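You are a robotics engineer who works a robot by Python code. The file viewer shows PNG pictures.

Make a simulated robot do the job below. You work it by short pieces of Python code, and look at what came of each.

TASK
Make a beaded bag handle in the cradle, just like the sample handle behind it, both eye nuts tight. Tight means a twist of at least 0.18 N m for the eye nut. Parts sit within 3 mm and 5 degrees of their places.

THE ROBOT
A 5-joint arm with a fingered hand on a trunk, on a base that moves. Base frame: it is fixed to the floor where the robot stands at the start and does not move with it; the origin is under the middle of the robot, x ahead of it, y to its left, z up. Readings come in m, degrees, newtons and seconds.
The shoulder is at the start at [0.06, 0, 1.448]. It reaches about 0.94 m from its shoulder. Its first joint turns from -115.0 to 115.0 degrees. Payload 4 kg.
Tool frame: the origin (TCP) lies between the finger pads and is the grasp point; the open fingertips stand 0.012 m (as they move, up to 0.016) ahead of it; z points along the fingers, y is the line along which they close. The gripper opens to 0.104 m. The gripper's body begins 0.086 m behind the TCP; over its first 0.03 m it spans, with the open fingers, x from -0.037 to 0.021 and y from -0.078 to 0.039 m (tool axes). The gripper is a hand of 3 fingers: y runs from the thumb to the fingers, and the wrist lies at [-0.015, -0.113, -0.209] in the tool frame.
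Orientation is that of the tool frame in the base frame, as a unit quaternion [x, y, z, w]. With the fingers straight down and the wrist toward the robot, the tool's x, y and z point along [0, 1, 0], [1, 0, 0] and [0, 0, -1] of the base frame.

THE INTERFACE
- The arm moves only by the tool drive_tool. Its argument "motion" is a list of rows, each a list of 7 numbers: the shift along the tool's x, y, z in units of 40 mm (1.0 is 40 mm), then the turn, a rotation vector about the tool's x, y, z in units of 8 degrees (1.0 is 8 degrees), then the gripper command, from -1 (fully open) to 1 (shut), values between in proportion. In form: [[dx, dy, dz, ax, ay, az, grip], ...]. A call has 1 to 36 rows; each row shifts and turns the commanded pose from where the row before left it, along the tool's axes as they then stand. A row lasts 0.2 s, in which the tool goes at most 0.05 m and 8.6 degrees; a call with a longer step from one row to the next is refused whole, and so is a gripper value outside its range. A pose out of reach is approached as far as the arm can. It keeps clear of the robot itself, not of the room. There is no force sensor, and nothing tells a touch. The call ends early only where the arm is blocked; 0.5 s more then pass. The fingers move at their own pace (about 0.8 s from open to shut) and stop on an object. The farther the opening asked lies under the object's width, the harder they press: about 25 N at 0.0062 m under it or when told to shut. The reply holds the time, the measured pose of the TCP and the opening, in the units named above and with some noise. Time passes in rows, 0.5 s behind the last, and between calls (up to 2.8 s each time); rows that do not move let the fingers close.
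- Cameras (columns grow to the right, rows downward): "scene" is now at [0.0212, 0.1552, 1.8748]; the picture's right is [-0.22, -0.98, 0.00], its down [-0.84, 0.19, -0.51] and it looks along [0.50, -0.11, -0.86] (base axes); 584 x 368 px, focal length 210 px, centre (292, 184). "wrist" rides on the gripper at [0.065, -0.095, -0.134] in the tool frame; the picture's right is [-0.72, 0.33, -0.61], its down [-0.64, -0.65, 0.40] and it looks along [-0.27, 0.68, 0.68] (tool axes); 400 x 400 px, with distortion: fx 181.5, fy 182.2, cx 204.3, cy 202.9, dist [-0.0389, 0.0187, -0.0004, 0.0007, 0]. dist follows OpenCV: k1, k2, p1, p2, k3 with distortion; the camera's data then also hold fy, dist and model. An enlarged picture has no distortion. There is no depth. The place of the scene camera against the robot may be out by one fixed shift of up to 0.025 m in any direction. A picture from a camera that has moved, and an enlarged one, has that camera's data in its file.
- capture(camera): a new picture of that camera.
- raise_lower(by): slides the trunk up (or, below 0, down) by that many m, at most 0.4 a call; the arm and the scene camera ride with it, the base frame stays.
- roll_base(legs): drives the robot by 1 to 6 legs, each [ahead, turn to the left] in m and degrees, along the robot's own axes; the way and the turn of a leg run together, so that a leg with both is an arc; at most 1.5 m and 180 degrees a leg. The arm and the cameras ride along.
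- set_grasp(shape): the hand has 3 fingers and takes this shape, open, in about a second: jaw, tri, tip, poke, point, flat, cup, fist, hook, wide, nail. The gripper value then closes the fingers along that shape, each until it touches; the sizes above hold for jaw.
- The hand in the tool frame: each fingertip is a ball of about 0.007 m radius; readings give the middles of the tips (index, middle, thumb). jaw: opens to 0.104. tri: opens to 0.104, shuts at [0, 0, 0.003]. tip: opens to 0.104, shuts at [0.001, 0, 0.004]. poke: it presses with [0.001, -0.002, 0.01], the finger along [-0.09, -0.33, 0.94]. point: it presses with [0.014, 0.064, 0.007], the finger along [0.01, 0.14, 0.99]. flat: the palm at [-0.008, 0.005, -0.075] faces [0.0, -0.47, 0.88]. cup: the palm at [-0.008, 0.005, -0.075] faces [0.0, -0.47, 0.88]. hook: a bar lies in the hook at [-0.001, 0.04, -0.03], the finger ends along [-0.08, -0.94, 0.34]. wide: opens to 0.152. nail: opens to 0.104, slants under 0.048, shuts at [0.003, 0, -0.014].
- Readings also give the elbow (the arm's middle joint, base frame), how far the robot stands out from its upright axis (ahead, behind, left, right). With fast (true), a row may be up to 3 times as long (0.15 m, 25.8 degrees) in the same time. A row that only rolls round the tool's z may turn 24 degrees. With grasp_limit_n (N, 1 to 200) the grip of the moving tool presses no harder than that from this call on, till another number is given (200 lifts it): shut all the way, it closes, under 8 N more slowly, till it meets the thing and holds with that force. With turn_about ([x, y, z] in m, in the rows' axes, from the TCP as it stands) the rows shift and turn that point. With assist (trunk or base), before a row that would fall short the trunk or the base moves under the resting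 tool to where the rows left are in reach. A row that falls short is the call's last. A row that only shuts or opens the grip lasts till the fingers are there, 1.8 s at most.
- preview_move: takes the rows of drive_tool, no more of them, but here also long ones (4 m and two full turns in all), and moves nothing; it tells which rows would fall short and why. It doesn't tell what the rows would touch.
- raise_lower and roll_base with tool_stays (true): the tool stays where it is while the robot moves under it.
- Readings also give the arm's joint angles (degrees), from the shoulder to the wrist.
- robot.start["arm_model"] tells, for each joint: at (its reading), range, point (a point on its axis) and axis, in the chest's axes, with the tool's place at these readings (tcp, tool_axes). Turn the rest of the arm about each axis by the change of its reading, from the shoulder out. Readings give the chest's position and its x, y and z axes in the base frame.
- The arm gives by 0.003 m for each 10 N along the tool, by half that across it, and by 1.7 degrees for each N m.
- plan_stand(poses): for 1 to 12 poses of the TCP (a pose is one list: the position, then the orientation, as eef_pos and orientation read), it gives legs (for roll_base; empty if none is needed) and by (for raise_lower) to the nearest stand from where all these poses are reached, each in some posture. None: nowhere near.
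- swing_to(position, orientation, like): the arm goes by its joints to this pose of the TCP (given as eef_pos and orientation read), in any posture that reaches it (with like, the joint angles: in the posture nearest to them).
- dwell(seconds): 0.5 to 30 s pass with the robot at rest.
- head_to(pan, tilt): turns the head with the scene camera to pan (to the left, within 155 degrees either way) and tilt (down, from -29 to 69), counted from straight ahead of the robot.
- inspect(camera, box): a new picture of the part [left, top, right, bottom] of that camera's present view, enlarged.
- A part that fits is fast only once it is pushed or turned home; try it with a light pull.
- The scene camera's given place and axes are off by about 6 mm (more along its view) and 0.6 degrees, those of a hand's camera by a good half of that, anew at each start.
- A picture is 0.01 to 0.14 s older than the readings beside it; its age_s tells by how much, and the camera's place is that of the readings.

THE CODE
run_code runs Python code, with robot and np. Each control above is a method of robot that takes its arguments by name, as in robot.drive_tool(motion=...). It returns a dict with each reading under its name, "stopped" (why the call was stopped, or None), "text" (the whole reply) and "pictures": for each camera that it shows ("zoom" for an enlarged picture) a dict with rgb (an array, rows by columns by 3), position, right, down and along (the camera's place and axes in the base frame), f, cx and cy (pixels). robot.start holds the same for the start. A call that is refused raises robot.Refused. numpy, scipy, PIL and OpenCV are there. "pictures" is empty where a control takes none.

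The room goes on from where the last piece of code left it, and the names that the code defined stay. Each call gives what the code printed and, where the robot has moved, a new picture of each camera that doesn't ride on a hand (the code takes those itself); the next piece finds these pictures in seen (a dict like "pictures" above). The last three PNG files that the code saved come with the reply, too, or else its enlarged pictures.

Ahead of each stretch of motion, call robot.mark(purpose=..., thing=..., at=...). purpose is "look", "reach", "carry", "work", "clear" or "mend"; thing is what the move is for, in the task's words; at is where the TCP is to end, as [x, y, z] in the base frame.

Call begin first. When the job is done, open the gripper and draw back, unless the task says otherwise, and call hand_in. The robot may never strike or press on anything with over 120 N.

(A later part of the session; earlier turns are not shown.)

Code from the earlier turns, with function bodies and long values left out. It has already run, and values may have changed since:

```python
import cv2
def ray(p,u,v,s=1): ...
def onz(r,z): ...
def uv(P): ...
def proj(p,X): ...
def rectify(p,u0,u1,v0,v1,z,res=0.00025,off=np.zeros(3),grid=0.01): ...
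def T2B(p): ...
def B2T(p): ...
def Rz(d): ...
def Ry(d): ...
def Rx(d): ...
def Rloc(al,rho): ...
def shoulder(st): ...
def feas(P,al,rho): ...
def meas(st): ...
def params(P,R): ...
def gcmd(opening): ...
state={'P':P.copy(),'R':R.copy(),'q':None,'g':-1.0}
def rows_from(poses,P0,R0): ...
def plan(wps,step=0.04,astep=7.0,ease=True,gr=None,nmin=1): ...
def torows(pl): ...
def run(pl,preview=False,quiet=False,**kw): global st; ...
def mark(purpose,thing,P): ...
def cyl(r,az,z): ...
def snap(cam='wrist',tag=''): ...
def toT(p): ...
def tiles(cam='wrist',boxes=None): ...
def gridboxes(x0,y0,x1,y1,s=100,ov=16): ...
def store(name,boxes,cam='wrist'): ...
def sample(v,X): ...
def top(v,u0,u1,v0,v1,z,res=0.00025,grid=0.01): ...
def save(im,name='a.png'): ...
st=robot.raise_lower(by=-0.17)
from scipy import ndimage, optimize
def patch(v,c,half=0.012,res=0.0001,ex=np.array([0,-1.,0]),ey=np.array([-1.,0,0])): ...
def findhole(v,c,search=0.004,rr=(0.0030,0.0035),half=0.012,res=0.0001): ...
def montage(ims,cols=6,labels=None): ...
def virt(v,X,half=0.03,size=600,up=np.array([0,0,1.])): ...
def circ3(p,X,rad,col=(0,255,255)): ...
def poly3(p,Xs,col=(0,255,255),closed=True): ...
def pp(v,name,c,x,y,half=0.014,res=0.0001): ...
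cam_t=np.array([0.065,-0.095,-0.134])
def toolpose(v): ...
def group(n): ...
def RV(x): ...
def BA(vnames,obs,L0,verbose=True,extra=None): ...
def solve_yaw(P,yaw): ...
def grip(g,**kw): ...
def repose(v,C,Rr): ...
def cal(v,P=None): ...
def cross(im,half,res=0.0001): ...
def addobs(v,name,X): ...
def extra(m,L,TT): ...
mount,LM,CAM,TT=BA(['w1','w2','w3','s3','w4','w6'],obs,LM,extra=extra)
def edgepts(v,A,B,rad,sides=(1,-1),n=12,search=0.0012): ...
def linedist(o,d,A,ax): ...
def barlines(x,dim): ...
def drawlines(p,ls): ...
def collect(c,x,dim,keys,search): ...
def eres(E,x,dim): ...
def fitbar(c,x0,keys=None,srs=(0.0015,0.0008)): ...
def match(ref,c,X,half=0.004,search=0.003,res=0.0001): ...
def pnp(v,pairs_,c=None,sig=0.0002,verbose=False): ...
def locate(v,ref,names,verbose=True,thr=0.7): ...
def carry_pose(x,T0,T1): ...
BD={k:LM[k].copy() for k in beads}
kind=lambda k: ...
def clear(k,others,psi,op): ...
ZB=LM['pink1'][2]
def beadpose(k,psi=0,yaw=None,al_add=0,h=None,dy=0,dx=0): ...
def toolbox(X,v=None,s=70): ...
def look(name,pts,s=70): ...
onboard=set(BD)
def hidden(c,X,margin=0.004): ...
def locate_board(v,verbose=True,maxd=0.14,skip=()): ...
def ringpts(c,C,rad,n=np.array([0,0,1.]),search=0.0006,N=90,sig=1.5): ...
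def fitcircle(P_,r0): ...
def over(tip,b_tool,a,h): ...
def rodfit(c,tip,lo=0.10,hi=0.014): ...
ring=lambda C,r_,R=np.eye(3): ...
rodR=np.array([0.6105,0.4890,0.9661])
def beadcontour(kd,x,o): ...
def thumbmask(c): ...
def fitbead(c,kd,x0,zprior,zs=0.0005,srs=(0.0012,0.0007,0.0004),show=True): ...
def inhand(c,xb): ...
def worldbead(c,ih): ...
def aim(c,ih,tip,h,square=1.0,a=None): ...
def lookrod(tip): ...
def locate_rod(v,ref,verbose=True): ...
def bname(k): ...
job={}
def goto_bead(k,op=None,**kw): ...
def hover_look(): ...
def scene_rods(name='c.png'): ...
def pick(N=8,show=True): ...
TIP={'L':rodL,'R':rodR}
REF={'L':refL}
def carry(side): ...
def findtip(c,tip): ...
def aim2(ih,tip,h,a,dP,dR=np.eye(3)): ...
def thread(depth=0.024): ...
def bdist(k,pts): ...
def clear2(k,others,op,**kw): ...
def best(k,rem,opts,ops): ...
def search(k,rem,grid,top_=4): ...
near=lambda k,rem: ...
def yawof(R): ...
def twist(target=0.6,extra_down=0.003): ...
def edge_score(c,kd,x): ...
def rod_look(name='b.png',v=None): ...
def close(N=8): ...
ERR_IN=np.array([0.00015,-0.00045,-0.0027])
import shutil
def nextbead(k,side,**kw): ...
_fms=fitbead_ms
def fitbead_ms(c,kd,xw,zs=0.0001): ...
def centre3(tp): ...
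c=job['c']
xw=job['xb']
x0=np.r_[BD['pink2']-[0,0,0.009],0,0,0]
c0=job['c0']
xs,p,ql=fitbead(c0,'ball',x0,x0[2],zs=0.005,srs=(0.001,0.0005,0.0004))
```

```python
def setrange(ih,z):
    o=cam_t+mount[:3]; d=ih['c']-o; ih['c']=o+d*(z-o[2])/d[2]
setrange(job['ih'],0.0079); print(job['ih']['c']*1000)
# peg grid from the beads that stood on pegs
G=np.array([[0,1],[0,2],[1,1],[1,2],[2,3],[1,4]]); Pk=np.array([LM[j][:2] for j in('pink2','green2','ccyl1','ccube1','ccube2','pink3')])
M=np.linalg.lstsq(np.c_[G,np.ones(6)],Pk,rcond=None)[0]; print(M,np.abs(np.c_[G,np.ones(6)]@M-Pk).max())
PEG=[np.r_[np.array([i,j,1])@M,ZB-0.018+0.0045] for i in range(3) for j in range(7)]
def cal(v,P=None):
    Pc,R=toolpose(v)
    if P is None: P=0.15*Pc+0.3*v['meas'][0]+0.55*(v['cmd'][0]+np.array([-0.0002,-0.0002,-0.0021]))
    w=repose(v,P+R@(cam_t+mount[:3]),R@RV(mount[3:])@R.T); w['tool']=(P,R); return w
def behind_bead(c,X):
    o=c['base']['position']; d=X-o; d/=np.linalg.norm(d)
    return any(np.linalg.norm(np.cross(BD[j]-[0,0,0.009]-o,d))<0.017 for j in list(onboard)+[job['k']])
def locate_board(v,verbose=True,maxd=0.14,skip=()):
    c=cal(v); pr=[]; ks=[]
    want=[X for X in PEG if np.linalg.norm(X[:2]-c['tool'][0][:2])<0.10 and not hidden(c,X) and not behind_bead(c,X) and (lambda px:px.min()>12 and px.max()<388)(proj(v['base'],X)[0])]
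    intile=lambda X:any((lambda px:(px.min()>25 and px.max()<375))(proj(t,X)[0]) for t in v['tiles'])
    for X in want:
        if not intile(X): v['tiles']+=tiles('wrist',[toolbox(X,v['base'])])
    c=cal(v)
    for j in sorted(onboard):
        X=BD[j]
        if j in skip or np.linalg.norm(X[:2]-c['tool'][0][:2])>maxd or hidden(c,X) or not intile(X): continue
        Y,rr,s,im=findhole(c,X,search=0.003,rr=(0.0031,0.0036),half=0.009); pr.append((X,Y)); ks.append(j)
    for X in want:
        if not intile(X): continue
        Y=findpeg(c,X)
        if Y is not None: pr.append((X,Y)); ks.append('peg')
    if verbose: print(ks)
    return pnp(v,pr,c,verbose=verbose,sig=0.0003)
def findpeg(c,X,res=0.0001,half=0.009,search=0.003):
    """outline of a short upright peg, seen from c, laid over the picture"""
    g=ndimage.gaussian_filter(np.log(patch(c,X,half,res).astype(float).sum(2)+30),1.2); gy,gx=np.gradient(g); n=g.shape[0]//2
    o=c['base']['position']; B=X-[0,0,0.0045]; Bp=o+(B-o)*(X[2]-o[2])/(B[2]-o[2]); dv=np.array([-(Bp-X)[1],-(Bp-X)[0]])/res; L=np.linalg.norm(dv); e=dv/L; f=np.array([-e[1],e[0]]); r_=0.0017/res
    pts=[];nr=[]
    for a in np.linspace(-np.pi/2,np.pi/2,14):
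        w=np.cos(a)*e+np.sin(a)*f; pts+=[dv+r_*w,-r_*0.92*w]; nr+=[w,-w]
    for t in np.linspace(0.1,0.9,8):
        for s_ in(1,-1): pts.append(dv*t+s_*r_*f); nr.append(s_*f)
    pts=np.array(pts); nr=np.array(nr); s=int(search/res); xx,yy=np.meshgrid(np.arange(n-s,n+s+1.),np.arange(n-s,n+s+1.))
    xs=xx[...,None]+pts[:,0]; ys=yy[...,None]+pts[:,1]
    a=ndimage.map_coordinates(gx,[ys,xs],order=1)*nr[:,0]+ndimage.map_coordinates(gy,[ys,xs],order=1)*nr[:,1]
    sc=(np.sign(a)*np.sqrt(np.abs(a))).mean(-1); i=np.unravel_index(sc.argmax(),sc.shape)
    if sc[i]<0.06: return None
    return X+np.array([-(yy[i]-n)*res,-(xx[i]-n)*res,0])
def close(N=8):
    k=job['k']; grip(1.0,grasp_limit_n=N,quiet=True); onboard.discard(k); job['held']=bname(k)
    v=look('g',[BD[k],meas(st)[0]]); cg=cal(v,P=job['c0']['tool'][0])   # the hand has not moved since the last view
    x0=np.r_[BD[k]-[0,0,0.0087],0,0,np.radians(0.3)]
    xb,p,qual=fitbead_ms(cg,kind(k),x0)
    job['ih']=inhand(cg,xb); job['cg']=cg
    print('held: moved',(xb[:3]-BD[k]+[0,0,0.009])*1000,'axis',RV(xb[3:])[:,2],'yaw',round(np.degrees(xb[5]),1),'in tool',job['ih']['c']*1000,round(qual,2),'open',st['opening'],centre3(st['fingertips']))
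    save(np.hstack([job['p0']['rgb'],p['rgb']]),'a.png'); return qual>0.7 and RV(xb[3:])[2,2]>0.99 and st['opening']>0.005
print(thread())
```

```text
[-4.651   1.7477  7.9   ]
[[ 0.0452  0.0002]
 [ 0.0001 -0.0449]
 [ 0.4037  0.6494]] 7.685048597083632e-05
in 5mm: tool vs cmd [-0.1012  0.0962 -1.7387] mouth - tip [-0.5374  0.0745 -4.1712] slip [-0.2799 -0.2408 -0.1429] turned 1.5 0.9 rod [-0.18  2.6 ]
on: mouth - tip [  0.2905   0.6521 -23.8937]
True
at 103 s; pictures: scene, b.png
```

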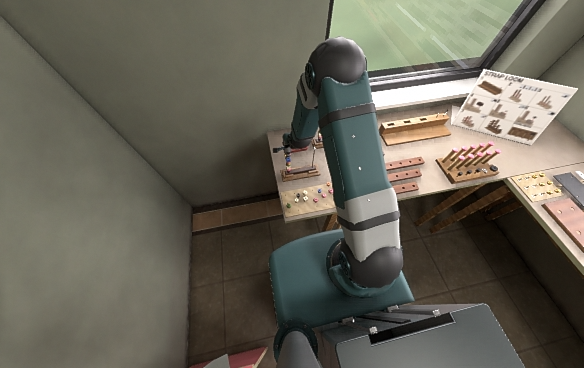

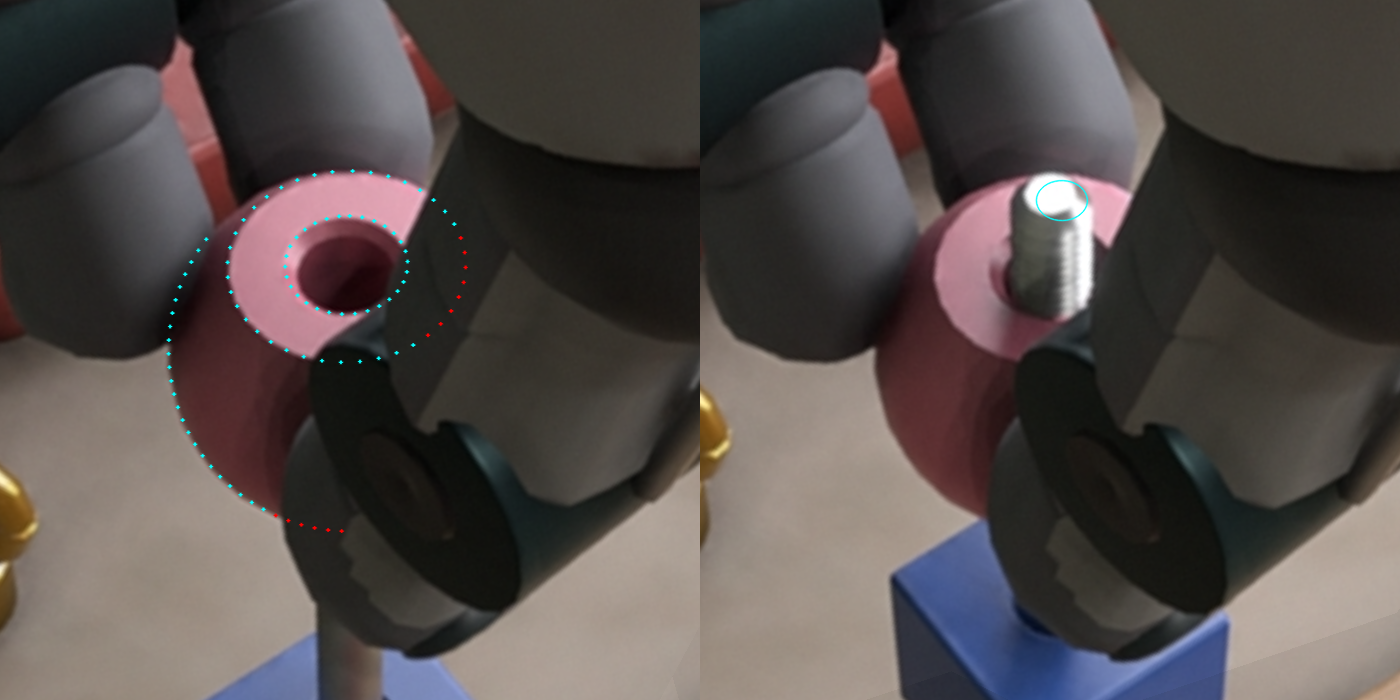

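```python
c=nextbead('ccyl2','L',op=0.022,psi=-13)
```

```text
t 106.3 rows 10 stopped None P [0.4301 0.4191 0.825 ] err mm [-0.2658 -1.6103 -1.4502] ang [ 0.14  0.22 -0.1 ] open 0.0236
['bcyl', 'cracked', 'orF', 'pink3', 'pink4', 'peg', 'peg', 'peg']
pnp [ 1.6569  0.8251 -0.4732] [ 0.0007 -0.013   0.0042] res [0.3  0.89 0.25 0.65 0.18 1.69 1.57 0.41]
tool vs cmd [ 1.6963  0.2299 -2.1246] [[0.0062, 0.0178, 0.0045], [-0.0113, 0.0178, 0.0038], [0.0008, -0.019, 0.0029]]
tool vs target [-0.1424 -0.3916 -0.0998]
before: moved [0.4104 0.7759 0.0262] axis [-0.0027 -0.0022  1.    ] 0.92
held: moved [0.3141 0.6651 0.2891] axis [-0.0037  0.0354  0.9994] yaw 0.3 in tool [-2.7403  2.9305  9.9265] 0.87 open 0.0119 (array([-1.5492, -0.0464]), np.float64(14.217041083392703))
t 111.2 rows 11 stopped None P [0.6071 0.6082 1.0011] err mm [ 1.9323 -0.0024 -1.3425] ang [-0.37  0.41  0.29] open 0.0097
tool vs cmd [ 1.168   0.654  -0.9643]
axis [ 0.0659 -0.031   0.9973] yaw 25.4 mouth - tip [-1.3704 -5.6557 16.0687] slip [-0.1741  0.1297  0.0232] 0.89 rod [0.06 2.62]
in tool [-2.6421  2.7356  9.928 ]
at 111 s; pictures: scene, c.png, a.png, b.png
```

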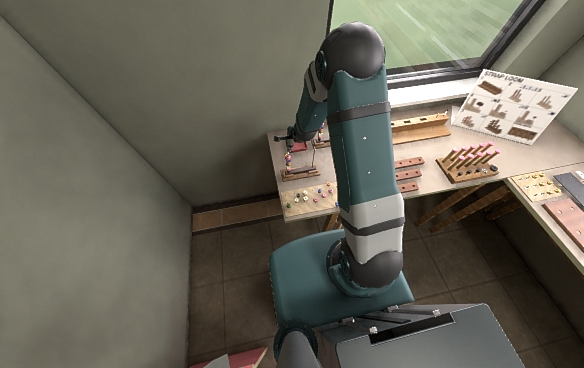

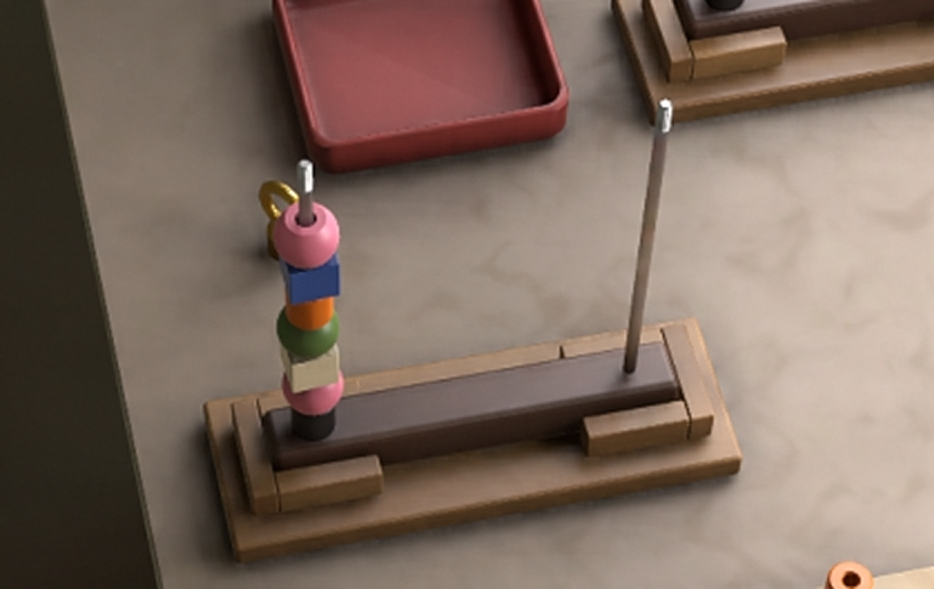

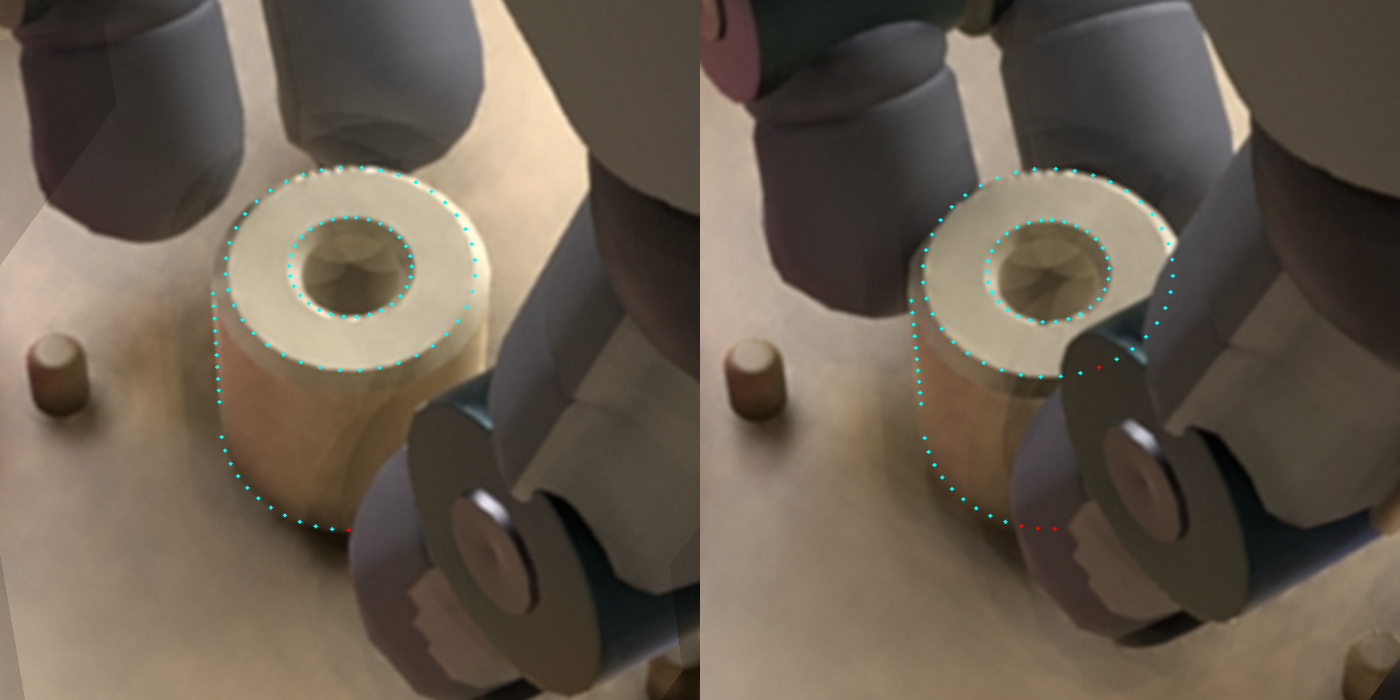

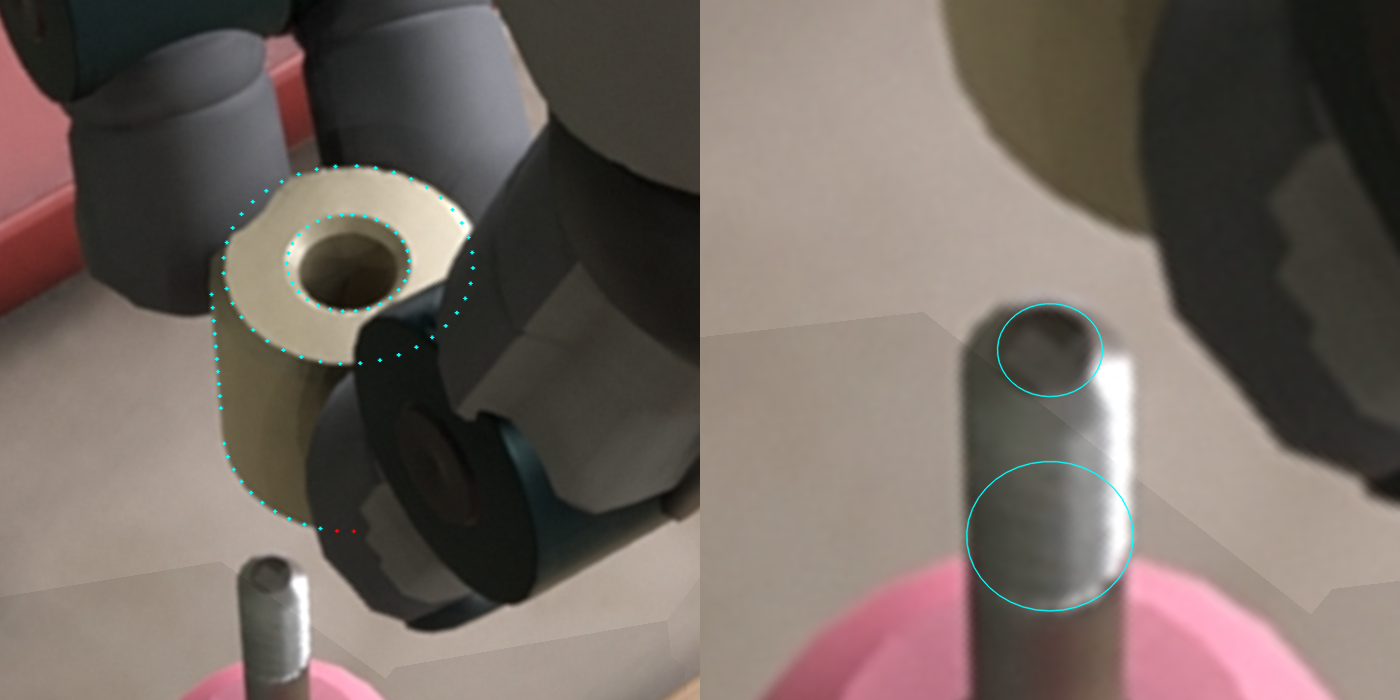

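```python
ERR0=ERR_IN.copy()
def thread2(depth=0.024):
    global ERR_IN
    c=job['c']; ERR_IN=0.7*ERR0+0.3*(c['tool'][0]-c['cmd'][0]); return thread(depth)
print(thread2(0.027))
```

```text
in 5mm: tool vs cmd [ 0.7478  0.5122 -2.1041] mouth - tip [ 0.246   0.8151 -4.721 ] slip [-0.1209  0.0533  0.1977] turned 0.2 0.91 rod [-0.07  2.33]
on: mouth - tip [  0.4044   0.0201 -26.8247]
True
at 114 s; pictures: scene, b.png
```

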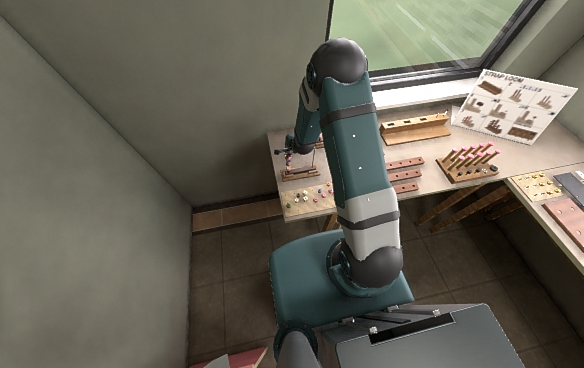

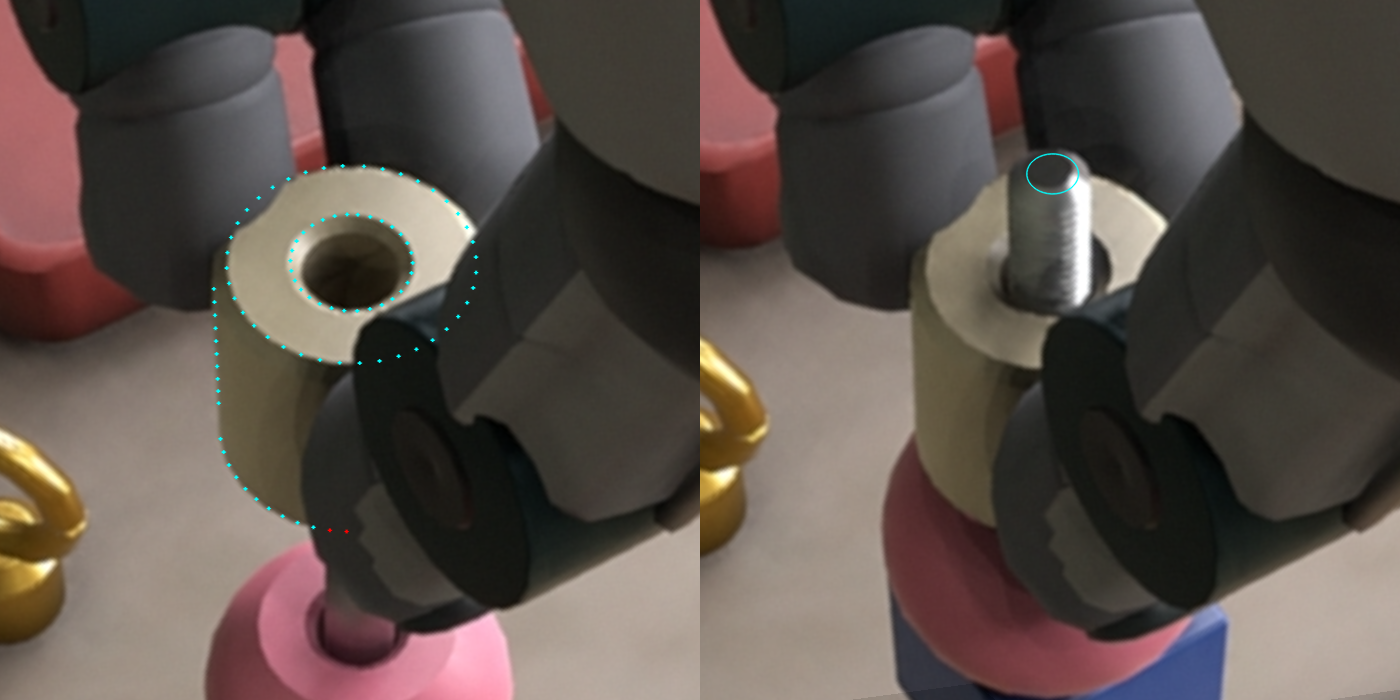

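```python
def pnp(v,pairs_,c=None,sig=0.0002,verbose=False):
    c=c or cal(v)
    if not pairs_: return c
    o=c['base']['position']; X=np.array([a for a,b in pairs_]); D=np.array([b for a,b in pairs_])-o; D/=np.linalg.norm(D,axis=1)[:,None]
    raw=lambda x: np.cross(X-(o+x[:3]),D@RV(x[3:]).T)/sig
    x=np.zeros(6); w=np.ones(len(X))*0.3
    for it in range(8):
        x=optimize.least_squares(lambda x:np.r_[(raw(x)*w[:,None]).ravel(),x[:3]/0.0009,x[3:]/np.radians(0.06)],x,x_scale=0.001).x
        e=np.linalg.norm(raw(x),axis=1); w=1/np.sqrt(1+(e/1.5)**2)
    if verbose: print('pnp',x[:3]*1000,np.degrees(x[3:]),'res',(e*sig*1000).round(2))
    w_=repose(c,o+x[:3],RV(x[3:])); R=RV(x[3:])@c['tool'][1]; w_['tool']=(o+x[:3]-R@(cam_t+mount[:3]),R); w_['npnp']=int((e<2.5).sum()); return w_
c=nextbead('black1','R',op=0.0215,psi=14)
if c is not None:
    print(c.get('npnp')); im=top(c,0.56,0.67,0.43,0.67,0.8023,res=0.0002)
    for j in LM:
        if j[:2] in('L_','R_'): cv2.circle(im,(int((0.67-LM[j][1])/0.0002),int((0.67-LM[j][0])/0.0002)),3,(0,255,255),1)
    save(im,'c.png')
```

```text
t 116.6 rows 8 stopped None P [0.4717 0.5929 0.8235] err mm [-0.9058 -1.3041 -1.8689] ang [-0.14  0.2   0.1 ] open 0.0203
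['bcyl', 'black1', 'ccube1', 'ccyl1', 'cracked', 'green1', 'pink3', 'peg', 'peg', 'peg', 'peg', 'peg']
pnp [-1.267  -1.0213 -0.4131] [ 0.0038  0.0179 -0.0333] res [0.26 0.27 1.28 1.04 0.25 0.25 0.07 2.29 2.07 0.28 0.31 0.14]
tool vs cmd [-1.7148 -1.6557 -2.5474] [[0.0053, 0.0181, 0.0041], [-0.0108, 0.0186, 0.0043], [-0.0005, -0.0174, 0.0021]]
tool vs target [2.0454 0.474  1.8558]
before: moved [-0.1114 -0.2397 -0.054 ] axis [0.0027 0.0039 1.    ] 0.86
NOT closing
at 118 s; pictures: scene, c.png, a.png
```

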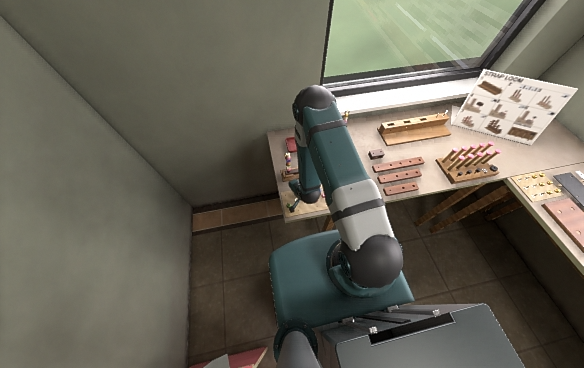

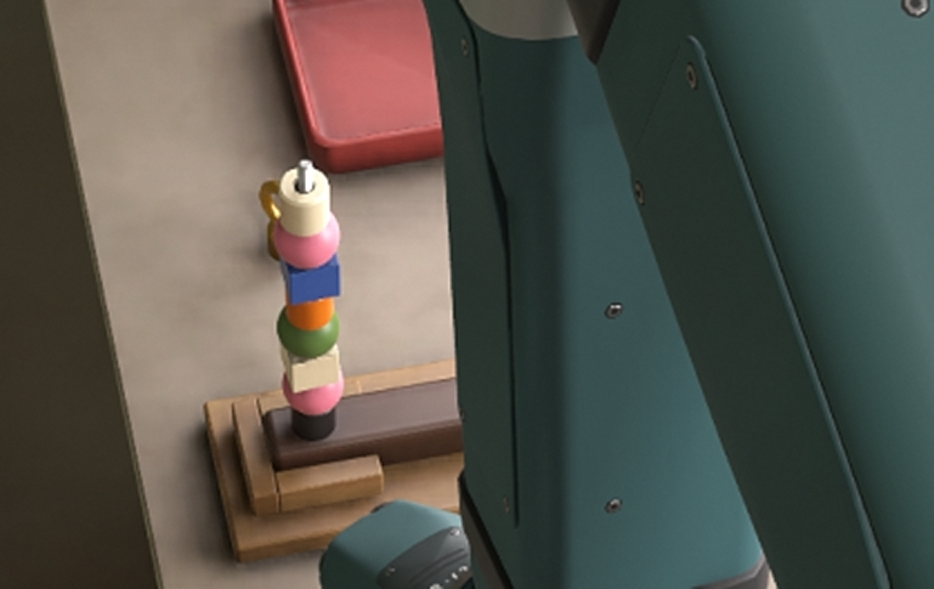

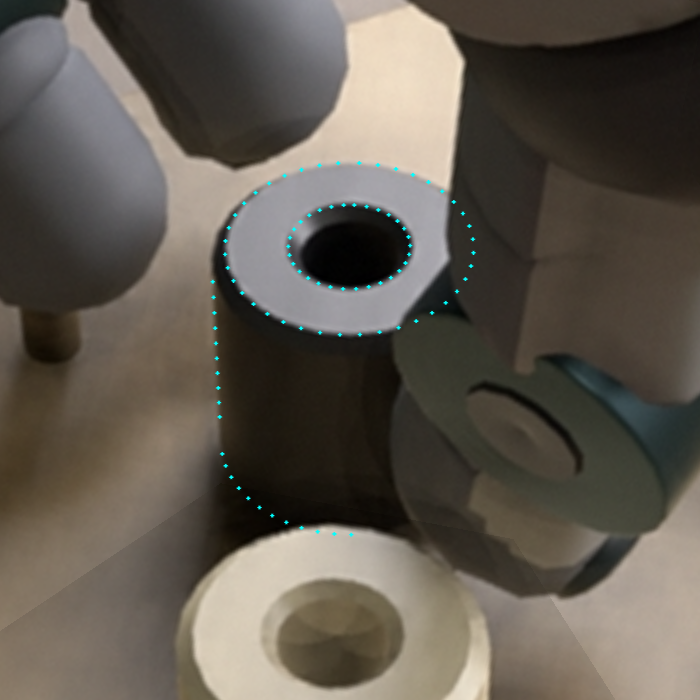

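```python
def settle_and_check(tol=1.8):
    k=job['k']; Pb=job['Pb']
    v=look('g',[BD[k],meas(st)[0]]+[BD[j] for j in onboard if np.linalg.norm(BD[j]-BD[k])<0.12]); c0=locate_board(v,verbose=False,skip=[k])
    d=(c0['tool'][0]-Pb)*1000; print('tool vs target',d,'vs cmd',(c0['tool'][0]-state['P'])*1000,c0.get('npnp'))
    x0=np.r_[BD[k]-[0,0,0.009],0,0,np.radians(0.3)]; xb0,p0,q0=fitbead(c0,kind(k),x0,x0[2],zs=0.0001)
    print('before: moved',(xb0[:3]-x0[:3])*1000,'axis',RV(xb0[3:])[:,2],round(q0,2))
    job['c0']=c0; job['p0']=p0
    if np.abs(d).max()>tol or np.linalg.norm(xb0[:3]-x0[:3])>0.002: save(p0['rgb'],'a.png'); print('NOT closing'); return False
    return True
def pick(N=None):
    k=job['k']; Pb=job['Pb']; ab=job['ab']; N=N or (6 if kind(k)=='ball' else 8)
    Pg=Pb-(0.6*job['err']+0.4*np.array([-0.0004,-0.0002,-0.0017]))
    mark('reach',bname(k),Pg); run(plan([[*Pg,*ab]],step=0.009),quiet=True)
    return settle_and_check() and close(N)
q1=state['q']-np.r_[(job['c0']['tool'][0]-job['Pb']),0,0]
mark('reach',bname('black1'),q1[:3]); run([(q1,state['g'])],quiet=True)
c=None
if settle_and_check() and close(8): c=carry('R')
if c is not None:
    print(c.get('npnp')); im=top(c,0.56,0.67,0.43,0.67,0.8023,res=0.0002)
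    for j in LM:
        if j[:2] in('L_','R_'): cv2.circle(im,(int((0.67-LM[j][1])/0.0002),int((0.67-LM[j][0])/0.0002)),3,(0,255,255),1)
    save(im,'c.png')
```

```text
tool vs target [-0.3843  0.0752 -0.8515] vs cmd [-0.0536 -1.1066 -1.5432] 6
before: moved [ 0.1851 -0.3672 -0.0067] axis [-0.0031  0.0095  0.9999] 0.95
held: moved [ 1.075  -1.4034  0.3169] axis [-0.0164  0.0296  0.9994] yaw 0.3 in tool [-4.7034  4.0184  9.2834] 0.95 open 0.0088 (array([-2.8699,  0.5931]), np.float64(13.40428928120937))
t 121.8 rows 10 stopped None P [0.6046 0.4875 0.9988] err mm [ 0.0503 -0.4635 -1.915 ] ang [0.02 0.19 0.02] open 0.0087
tool vs cmd [ 1.0053  0.224  -2.6027]
axis [0.0676 0.0593 0.9959] yaw -15.5 mouth - tip [-0.5839 -6.8576 14.4273] slip [0.743  0.1345 0.0165] 0.94 rod [-0.48  2.44]
in tool [-4.6106  4.7669  9.244 ]
3
at 122 s; pictures: scene, a.png, b.png, c.png
```

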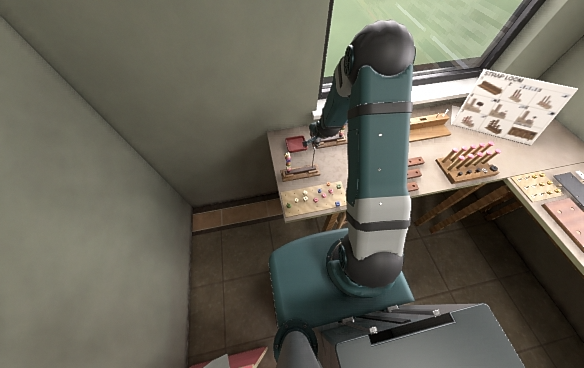

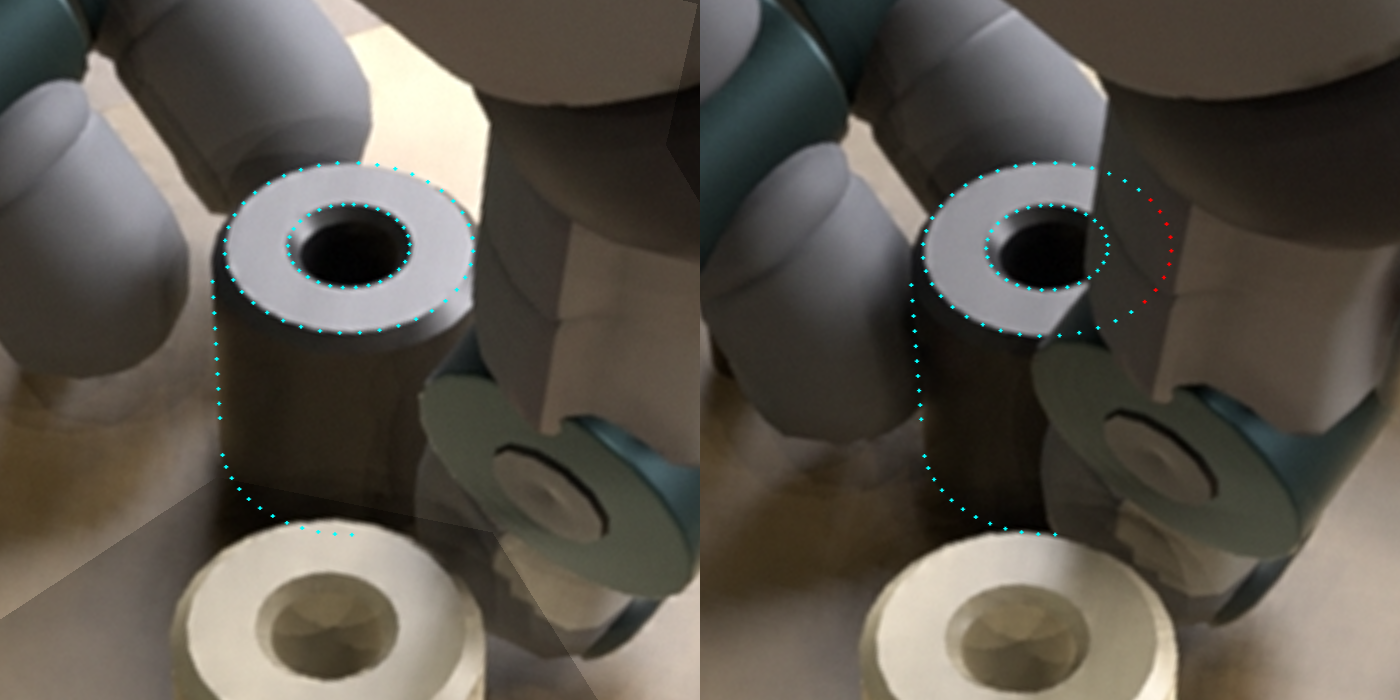

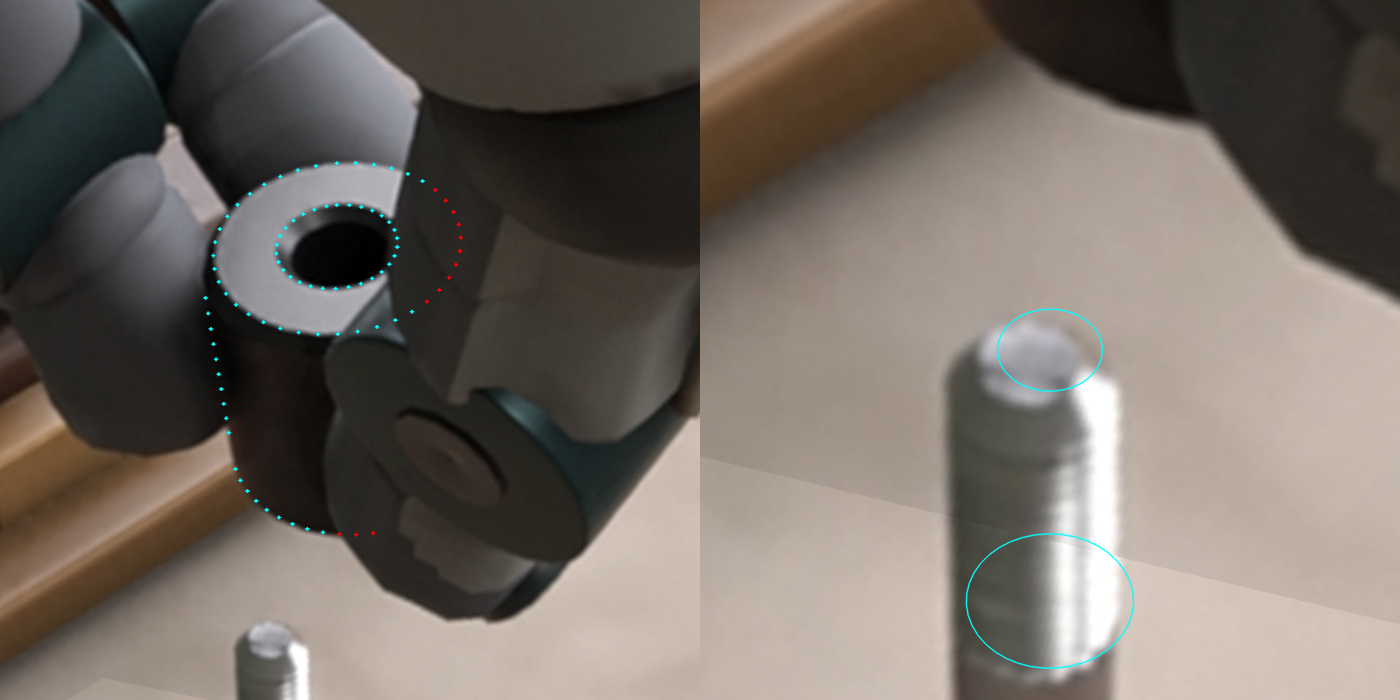

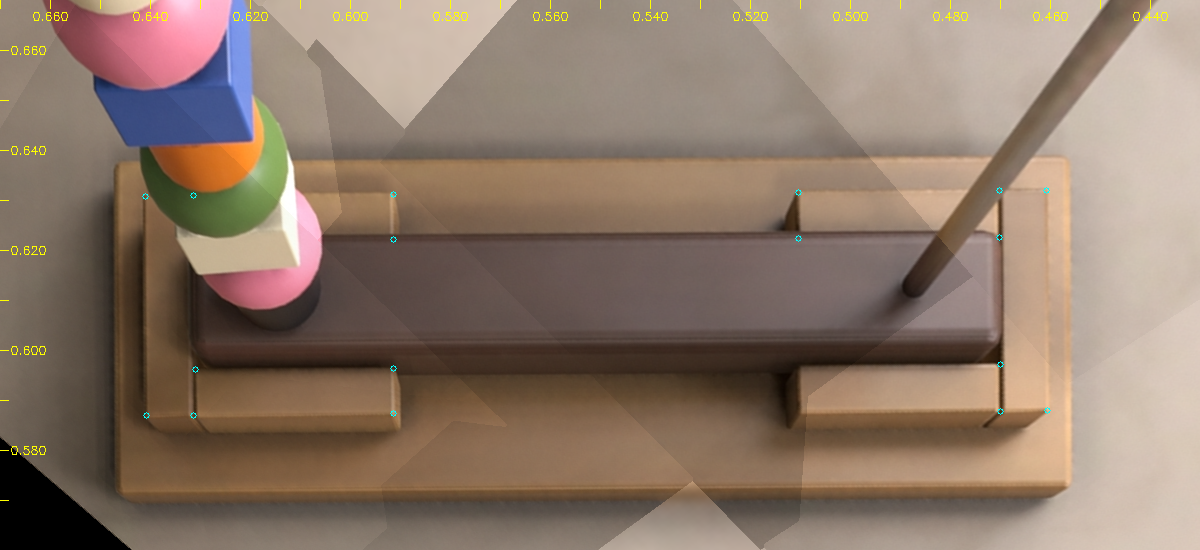

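```python
REF['R']=c
p2=virt(c,rodR,half=0.01,size=700); rodR=onz(ray(p2,333,363),0.9661); TIP['R']=rodR; print(rodR)
ok=thread2()
if ok:
    shutil.copy('b.png','thr.png')
    for kw in (dict(psi=-8),dict(psi=0),dict(psi=8)): print('pink4',kw,clear2('pink4',onboard,0.027,**kw))
    for kw in (dict(psi=-16,dy=0.0005),dict(psi=-12,dy=0.0005)): print('pink3',kw,clear2('pink3',onboard,0.0265,**kw))
```

```text
[0.6104 0.4897 0.9661]
in 5mm: tool vs cmd [ 1.1066  0.3901 -2.54  ] mouth - tip [ 0.2184  0.2972 -4.9429] slip [-0.7373 -0.2268 -0.0706] turned 1.9 0.98 rod [0.2  2.44]
on: mouth - tip [  0.5331   1.0673 -23.2235]
pink4 {'psi': -8} ((np.float64(-0.4), 'i', 'orF'), [3.5, 3.5, 2.4])
pink4 {'psi': 0} ((np.float64(-2.3), 'i', 'orF'), [3.4, 3.5, 2.4])
pink4 {'psi': 8} ((np.float64(-2.1), 'i', 'orF'), [3.3, 3.6, 2.4])
pink3 {'psi': -16, 'dy': 0.0005} ((np.float64(2.2), 'm', 'pink4'), [2.9, 2.7, 2.7])
pink3 {'psi': -12, 'dy': 0.0005} ((np.float64(1.8), 'i', 'bcyl'), [2.8, 2.7, 2.7])
at 124 s; pictures: scene, b.png, thr.png
```

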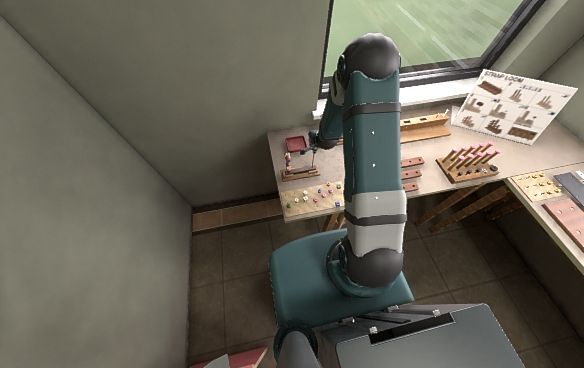

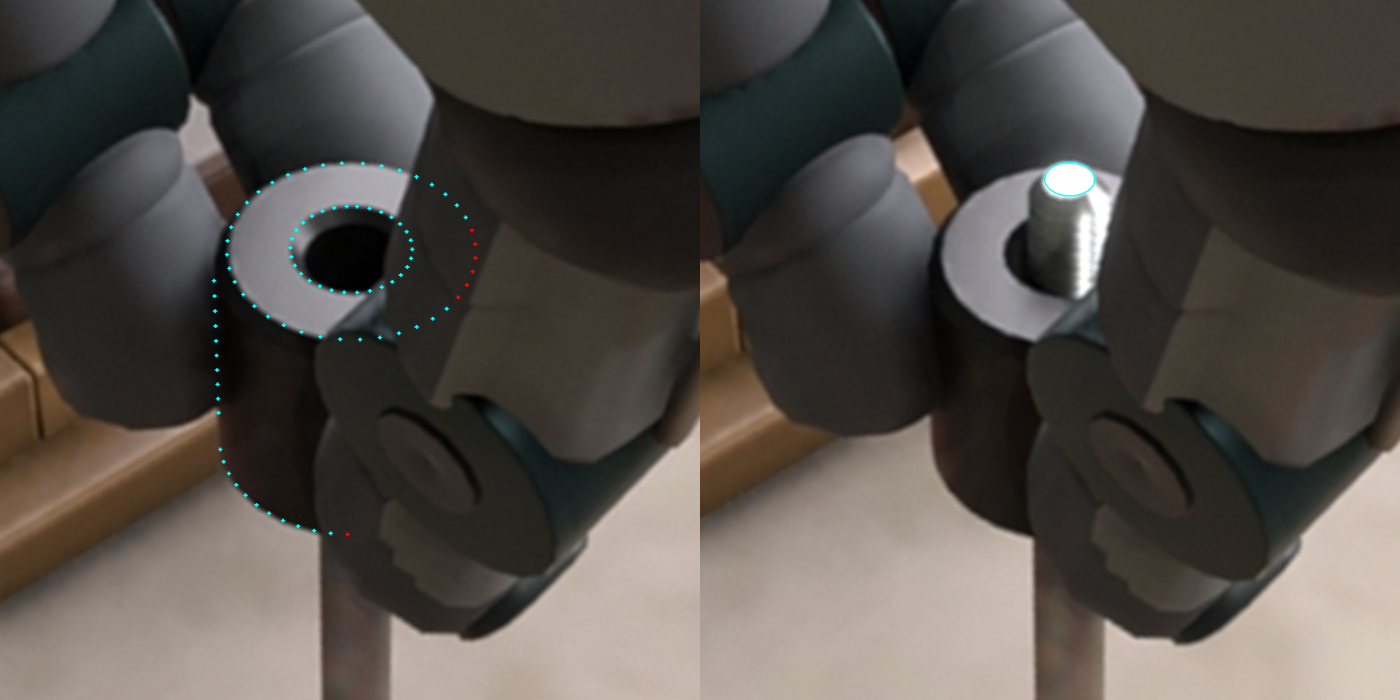

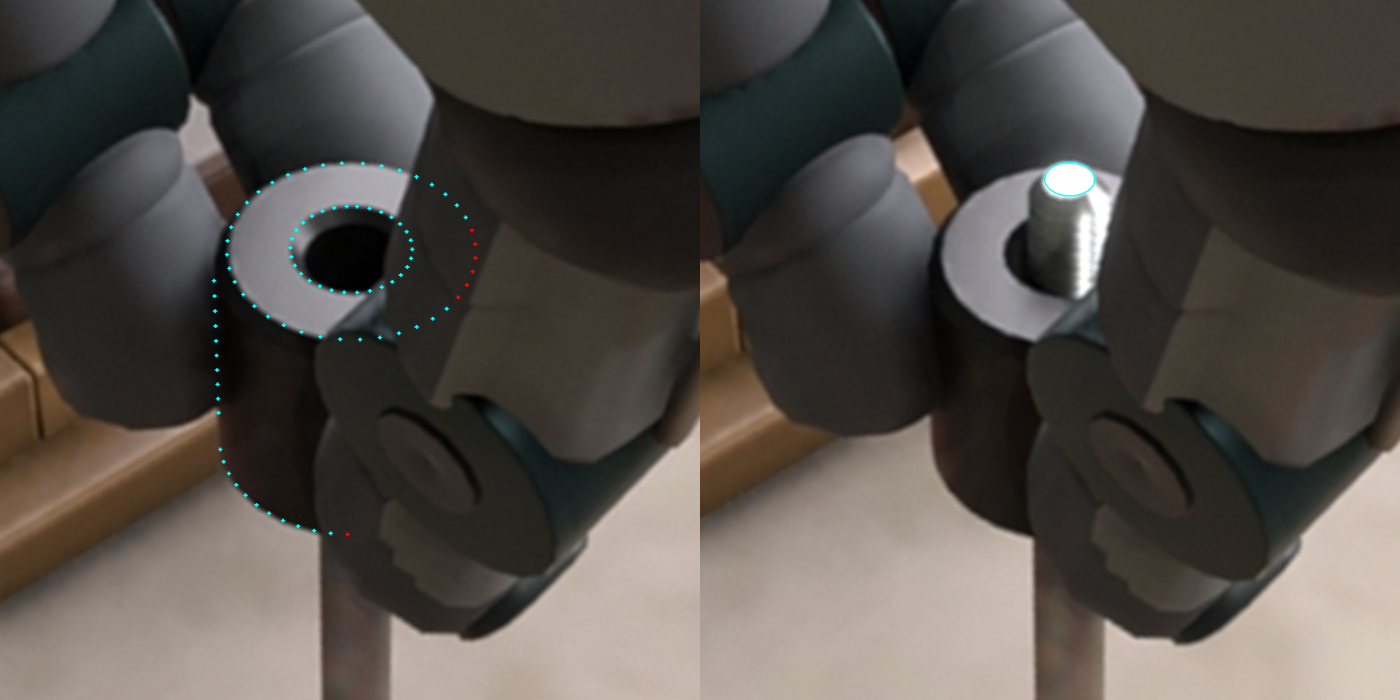

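```python
c=nextbead('pink3','R',op=0.0268,psi=-14,dy=0.0005)
```

```text
t 127.2 rows 9 stopped None P [0.4475 0.4728 0.8237] err mm [ 0.0677 -0.6297 -0.979 ] ang [-0.08 -0.01  0.08] open 0.027
['bcubeN', 'bcyl', 'ccube1', 'cracked', 'creamball', 'pink3', 'pink4', 'peg', 'peg', 'peg', 'peg']
pnp [0.7067 0.7189 0.2372] [ 0.0032 -0.0157  0.0184] res [0.06 0.12 1.09 0.38 0.17 0.13 2.86 2.6  0.18 0.27 0.18]
tool vs cmd [ 0.7924  0.4748 -1.4385] [[0.006, 0.0201, 0.0037], [-0.0111, 0.0201, 0.0044], [0.0005, -0.0214, 0.0028]]
tool vs target [0.1984 0.6211 0.0011] vs cmd [ 0.5138  0.826  -1.5421] 7
before: moved [ 0.0823 -0.1575 -0.0016] axis [ 0.0047 -0.0162  0.9999] 0.94
held: moved [0.623  0.9296 0.2951] axis [ 0.0063 -0.0096  0.9999] yaw 0.3 in tool [-3.1733  3.5482  8.145 ] 0.93 open 0.0159 (array([-0.8932,  1.1689]), np.float64(17.071437685805375))
t 131.9 rows 10 stopped None P [0.6063 0.4859 0.9983] err mm [ 0.2552 -0.0405 -2.3287] ang [ 0.19  0.5  -0.07] open 0.0
tool vs cmd [ 0.9948  0.2952 -1.5165]
axis [-0.0605  0.1963  0.9787] yaw 6.3 mouth - tip [ 0.9653 -9.7785 15.6549] slip [ 1.1659 -1.6373  0.0028] 0.8 rod [0.97 2.45]
in tool [-4.2547  5.2328  7.9637]
at 134 s; pictures: scene, c.png, a.png, b.png
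```

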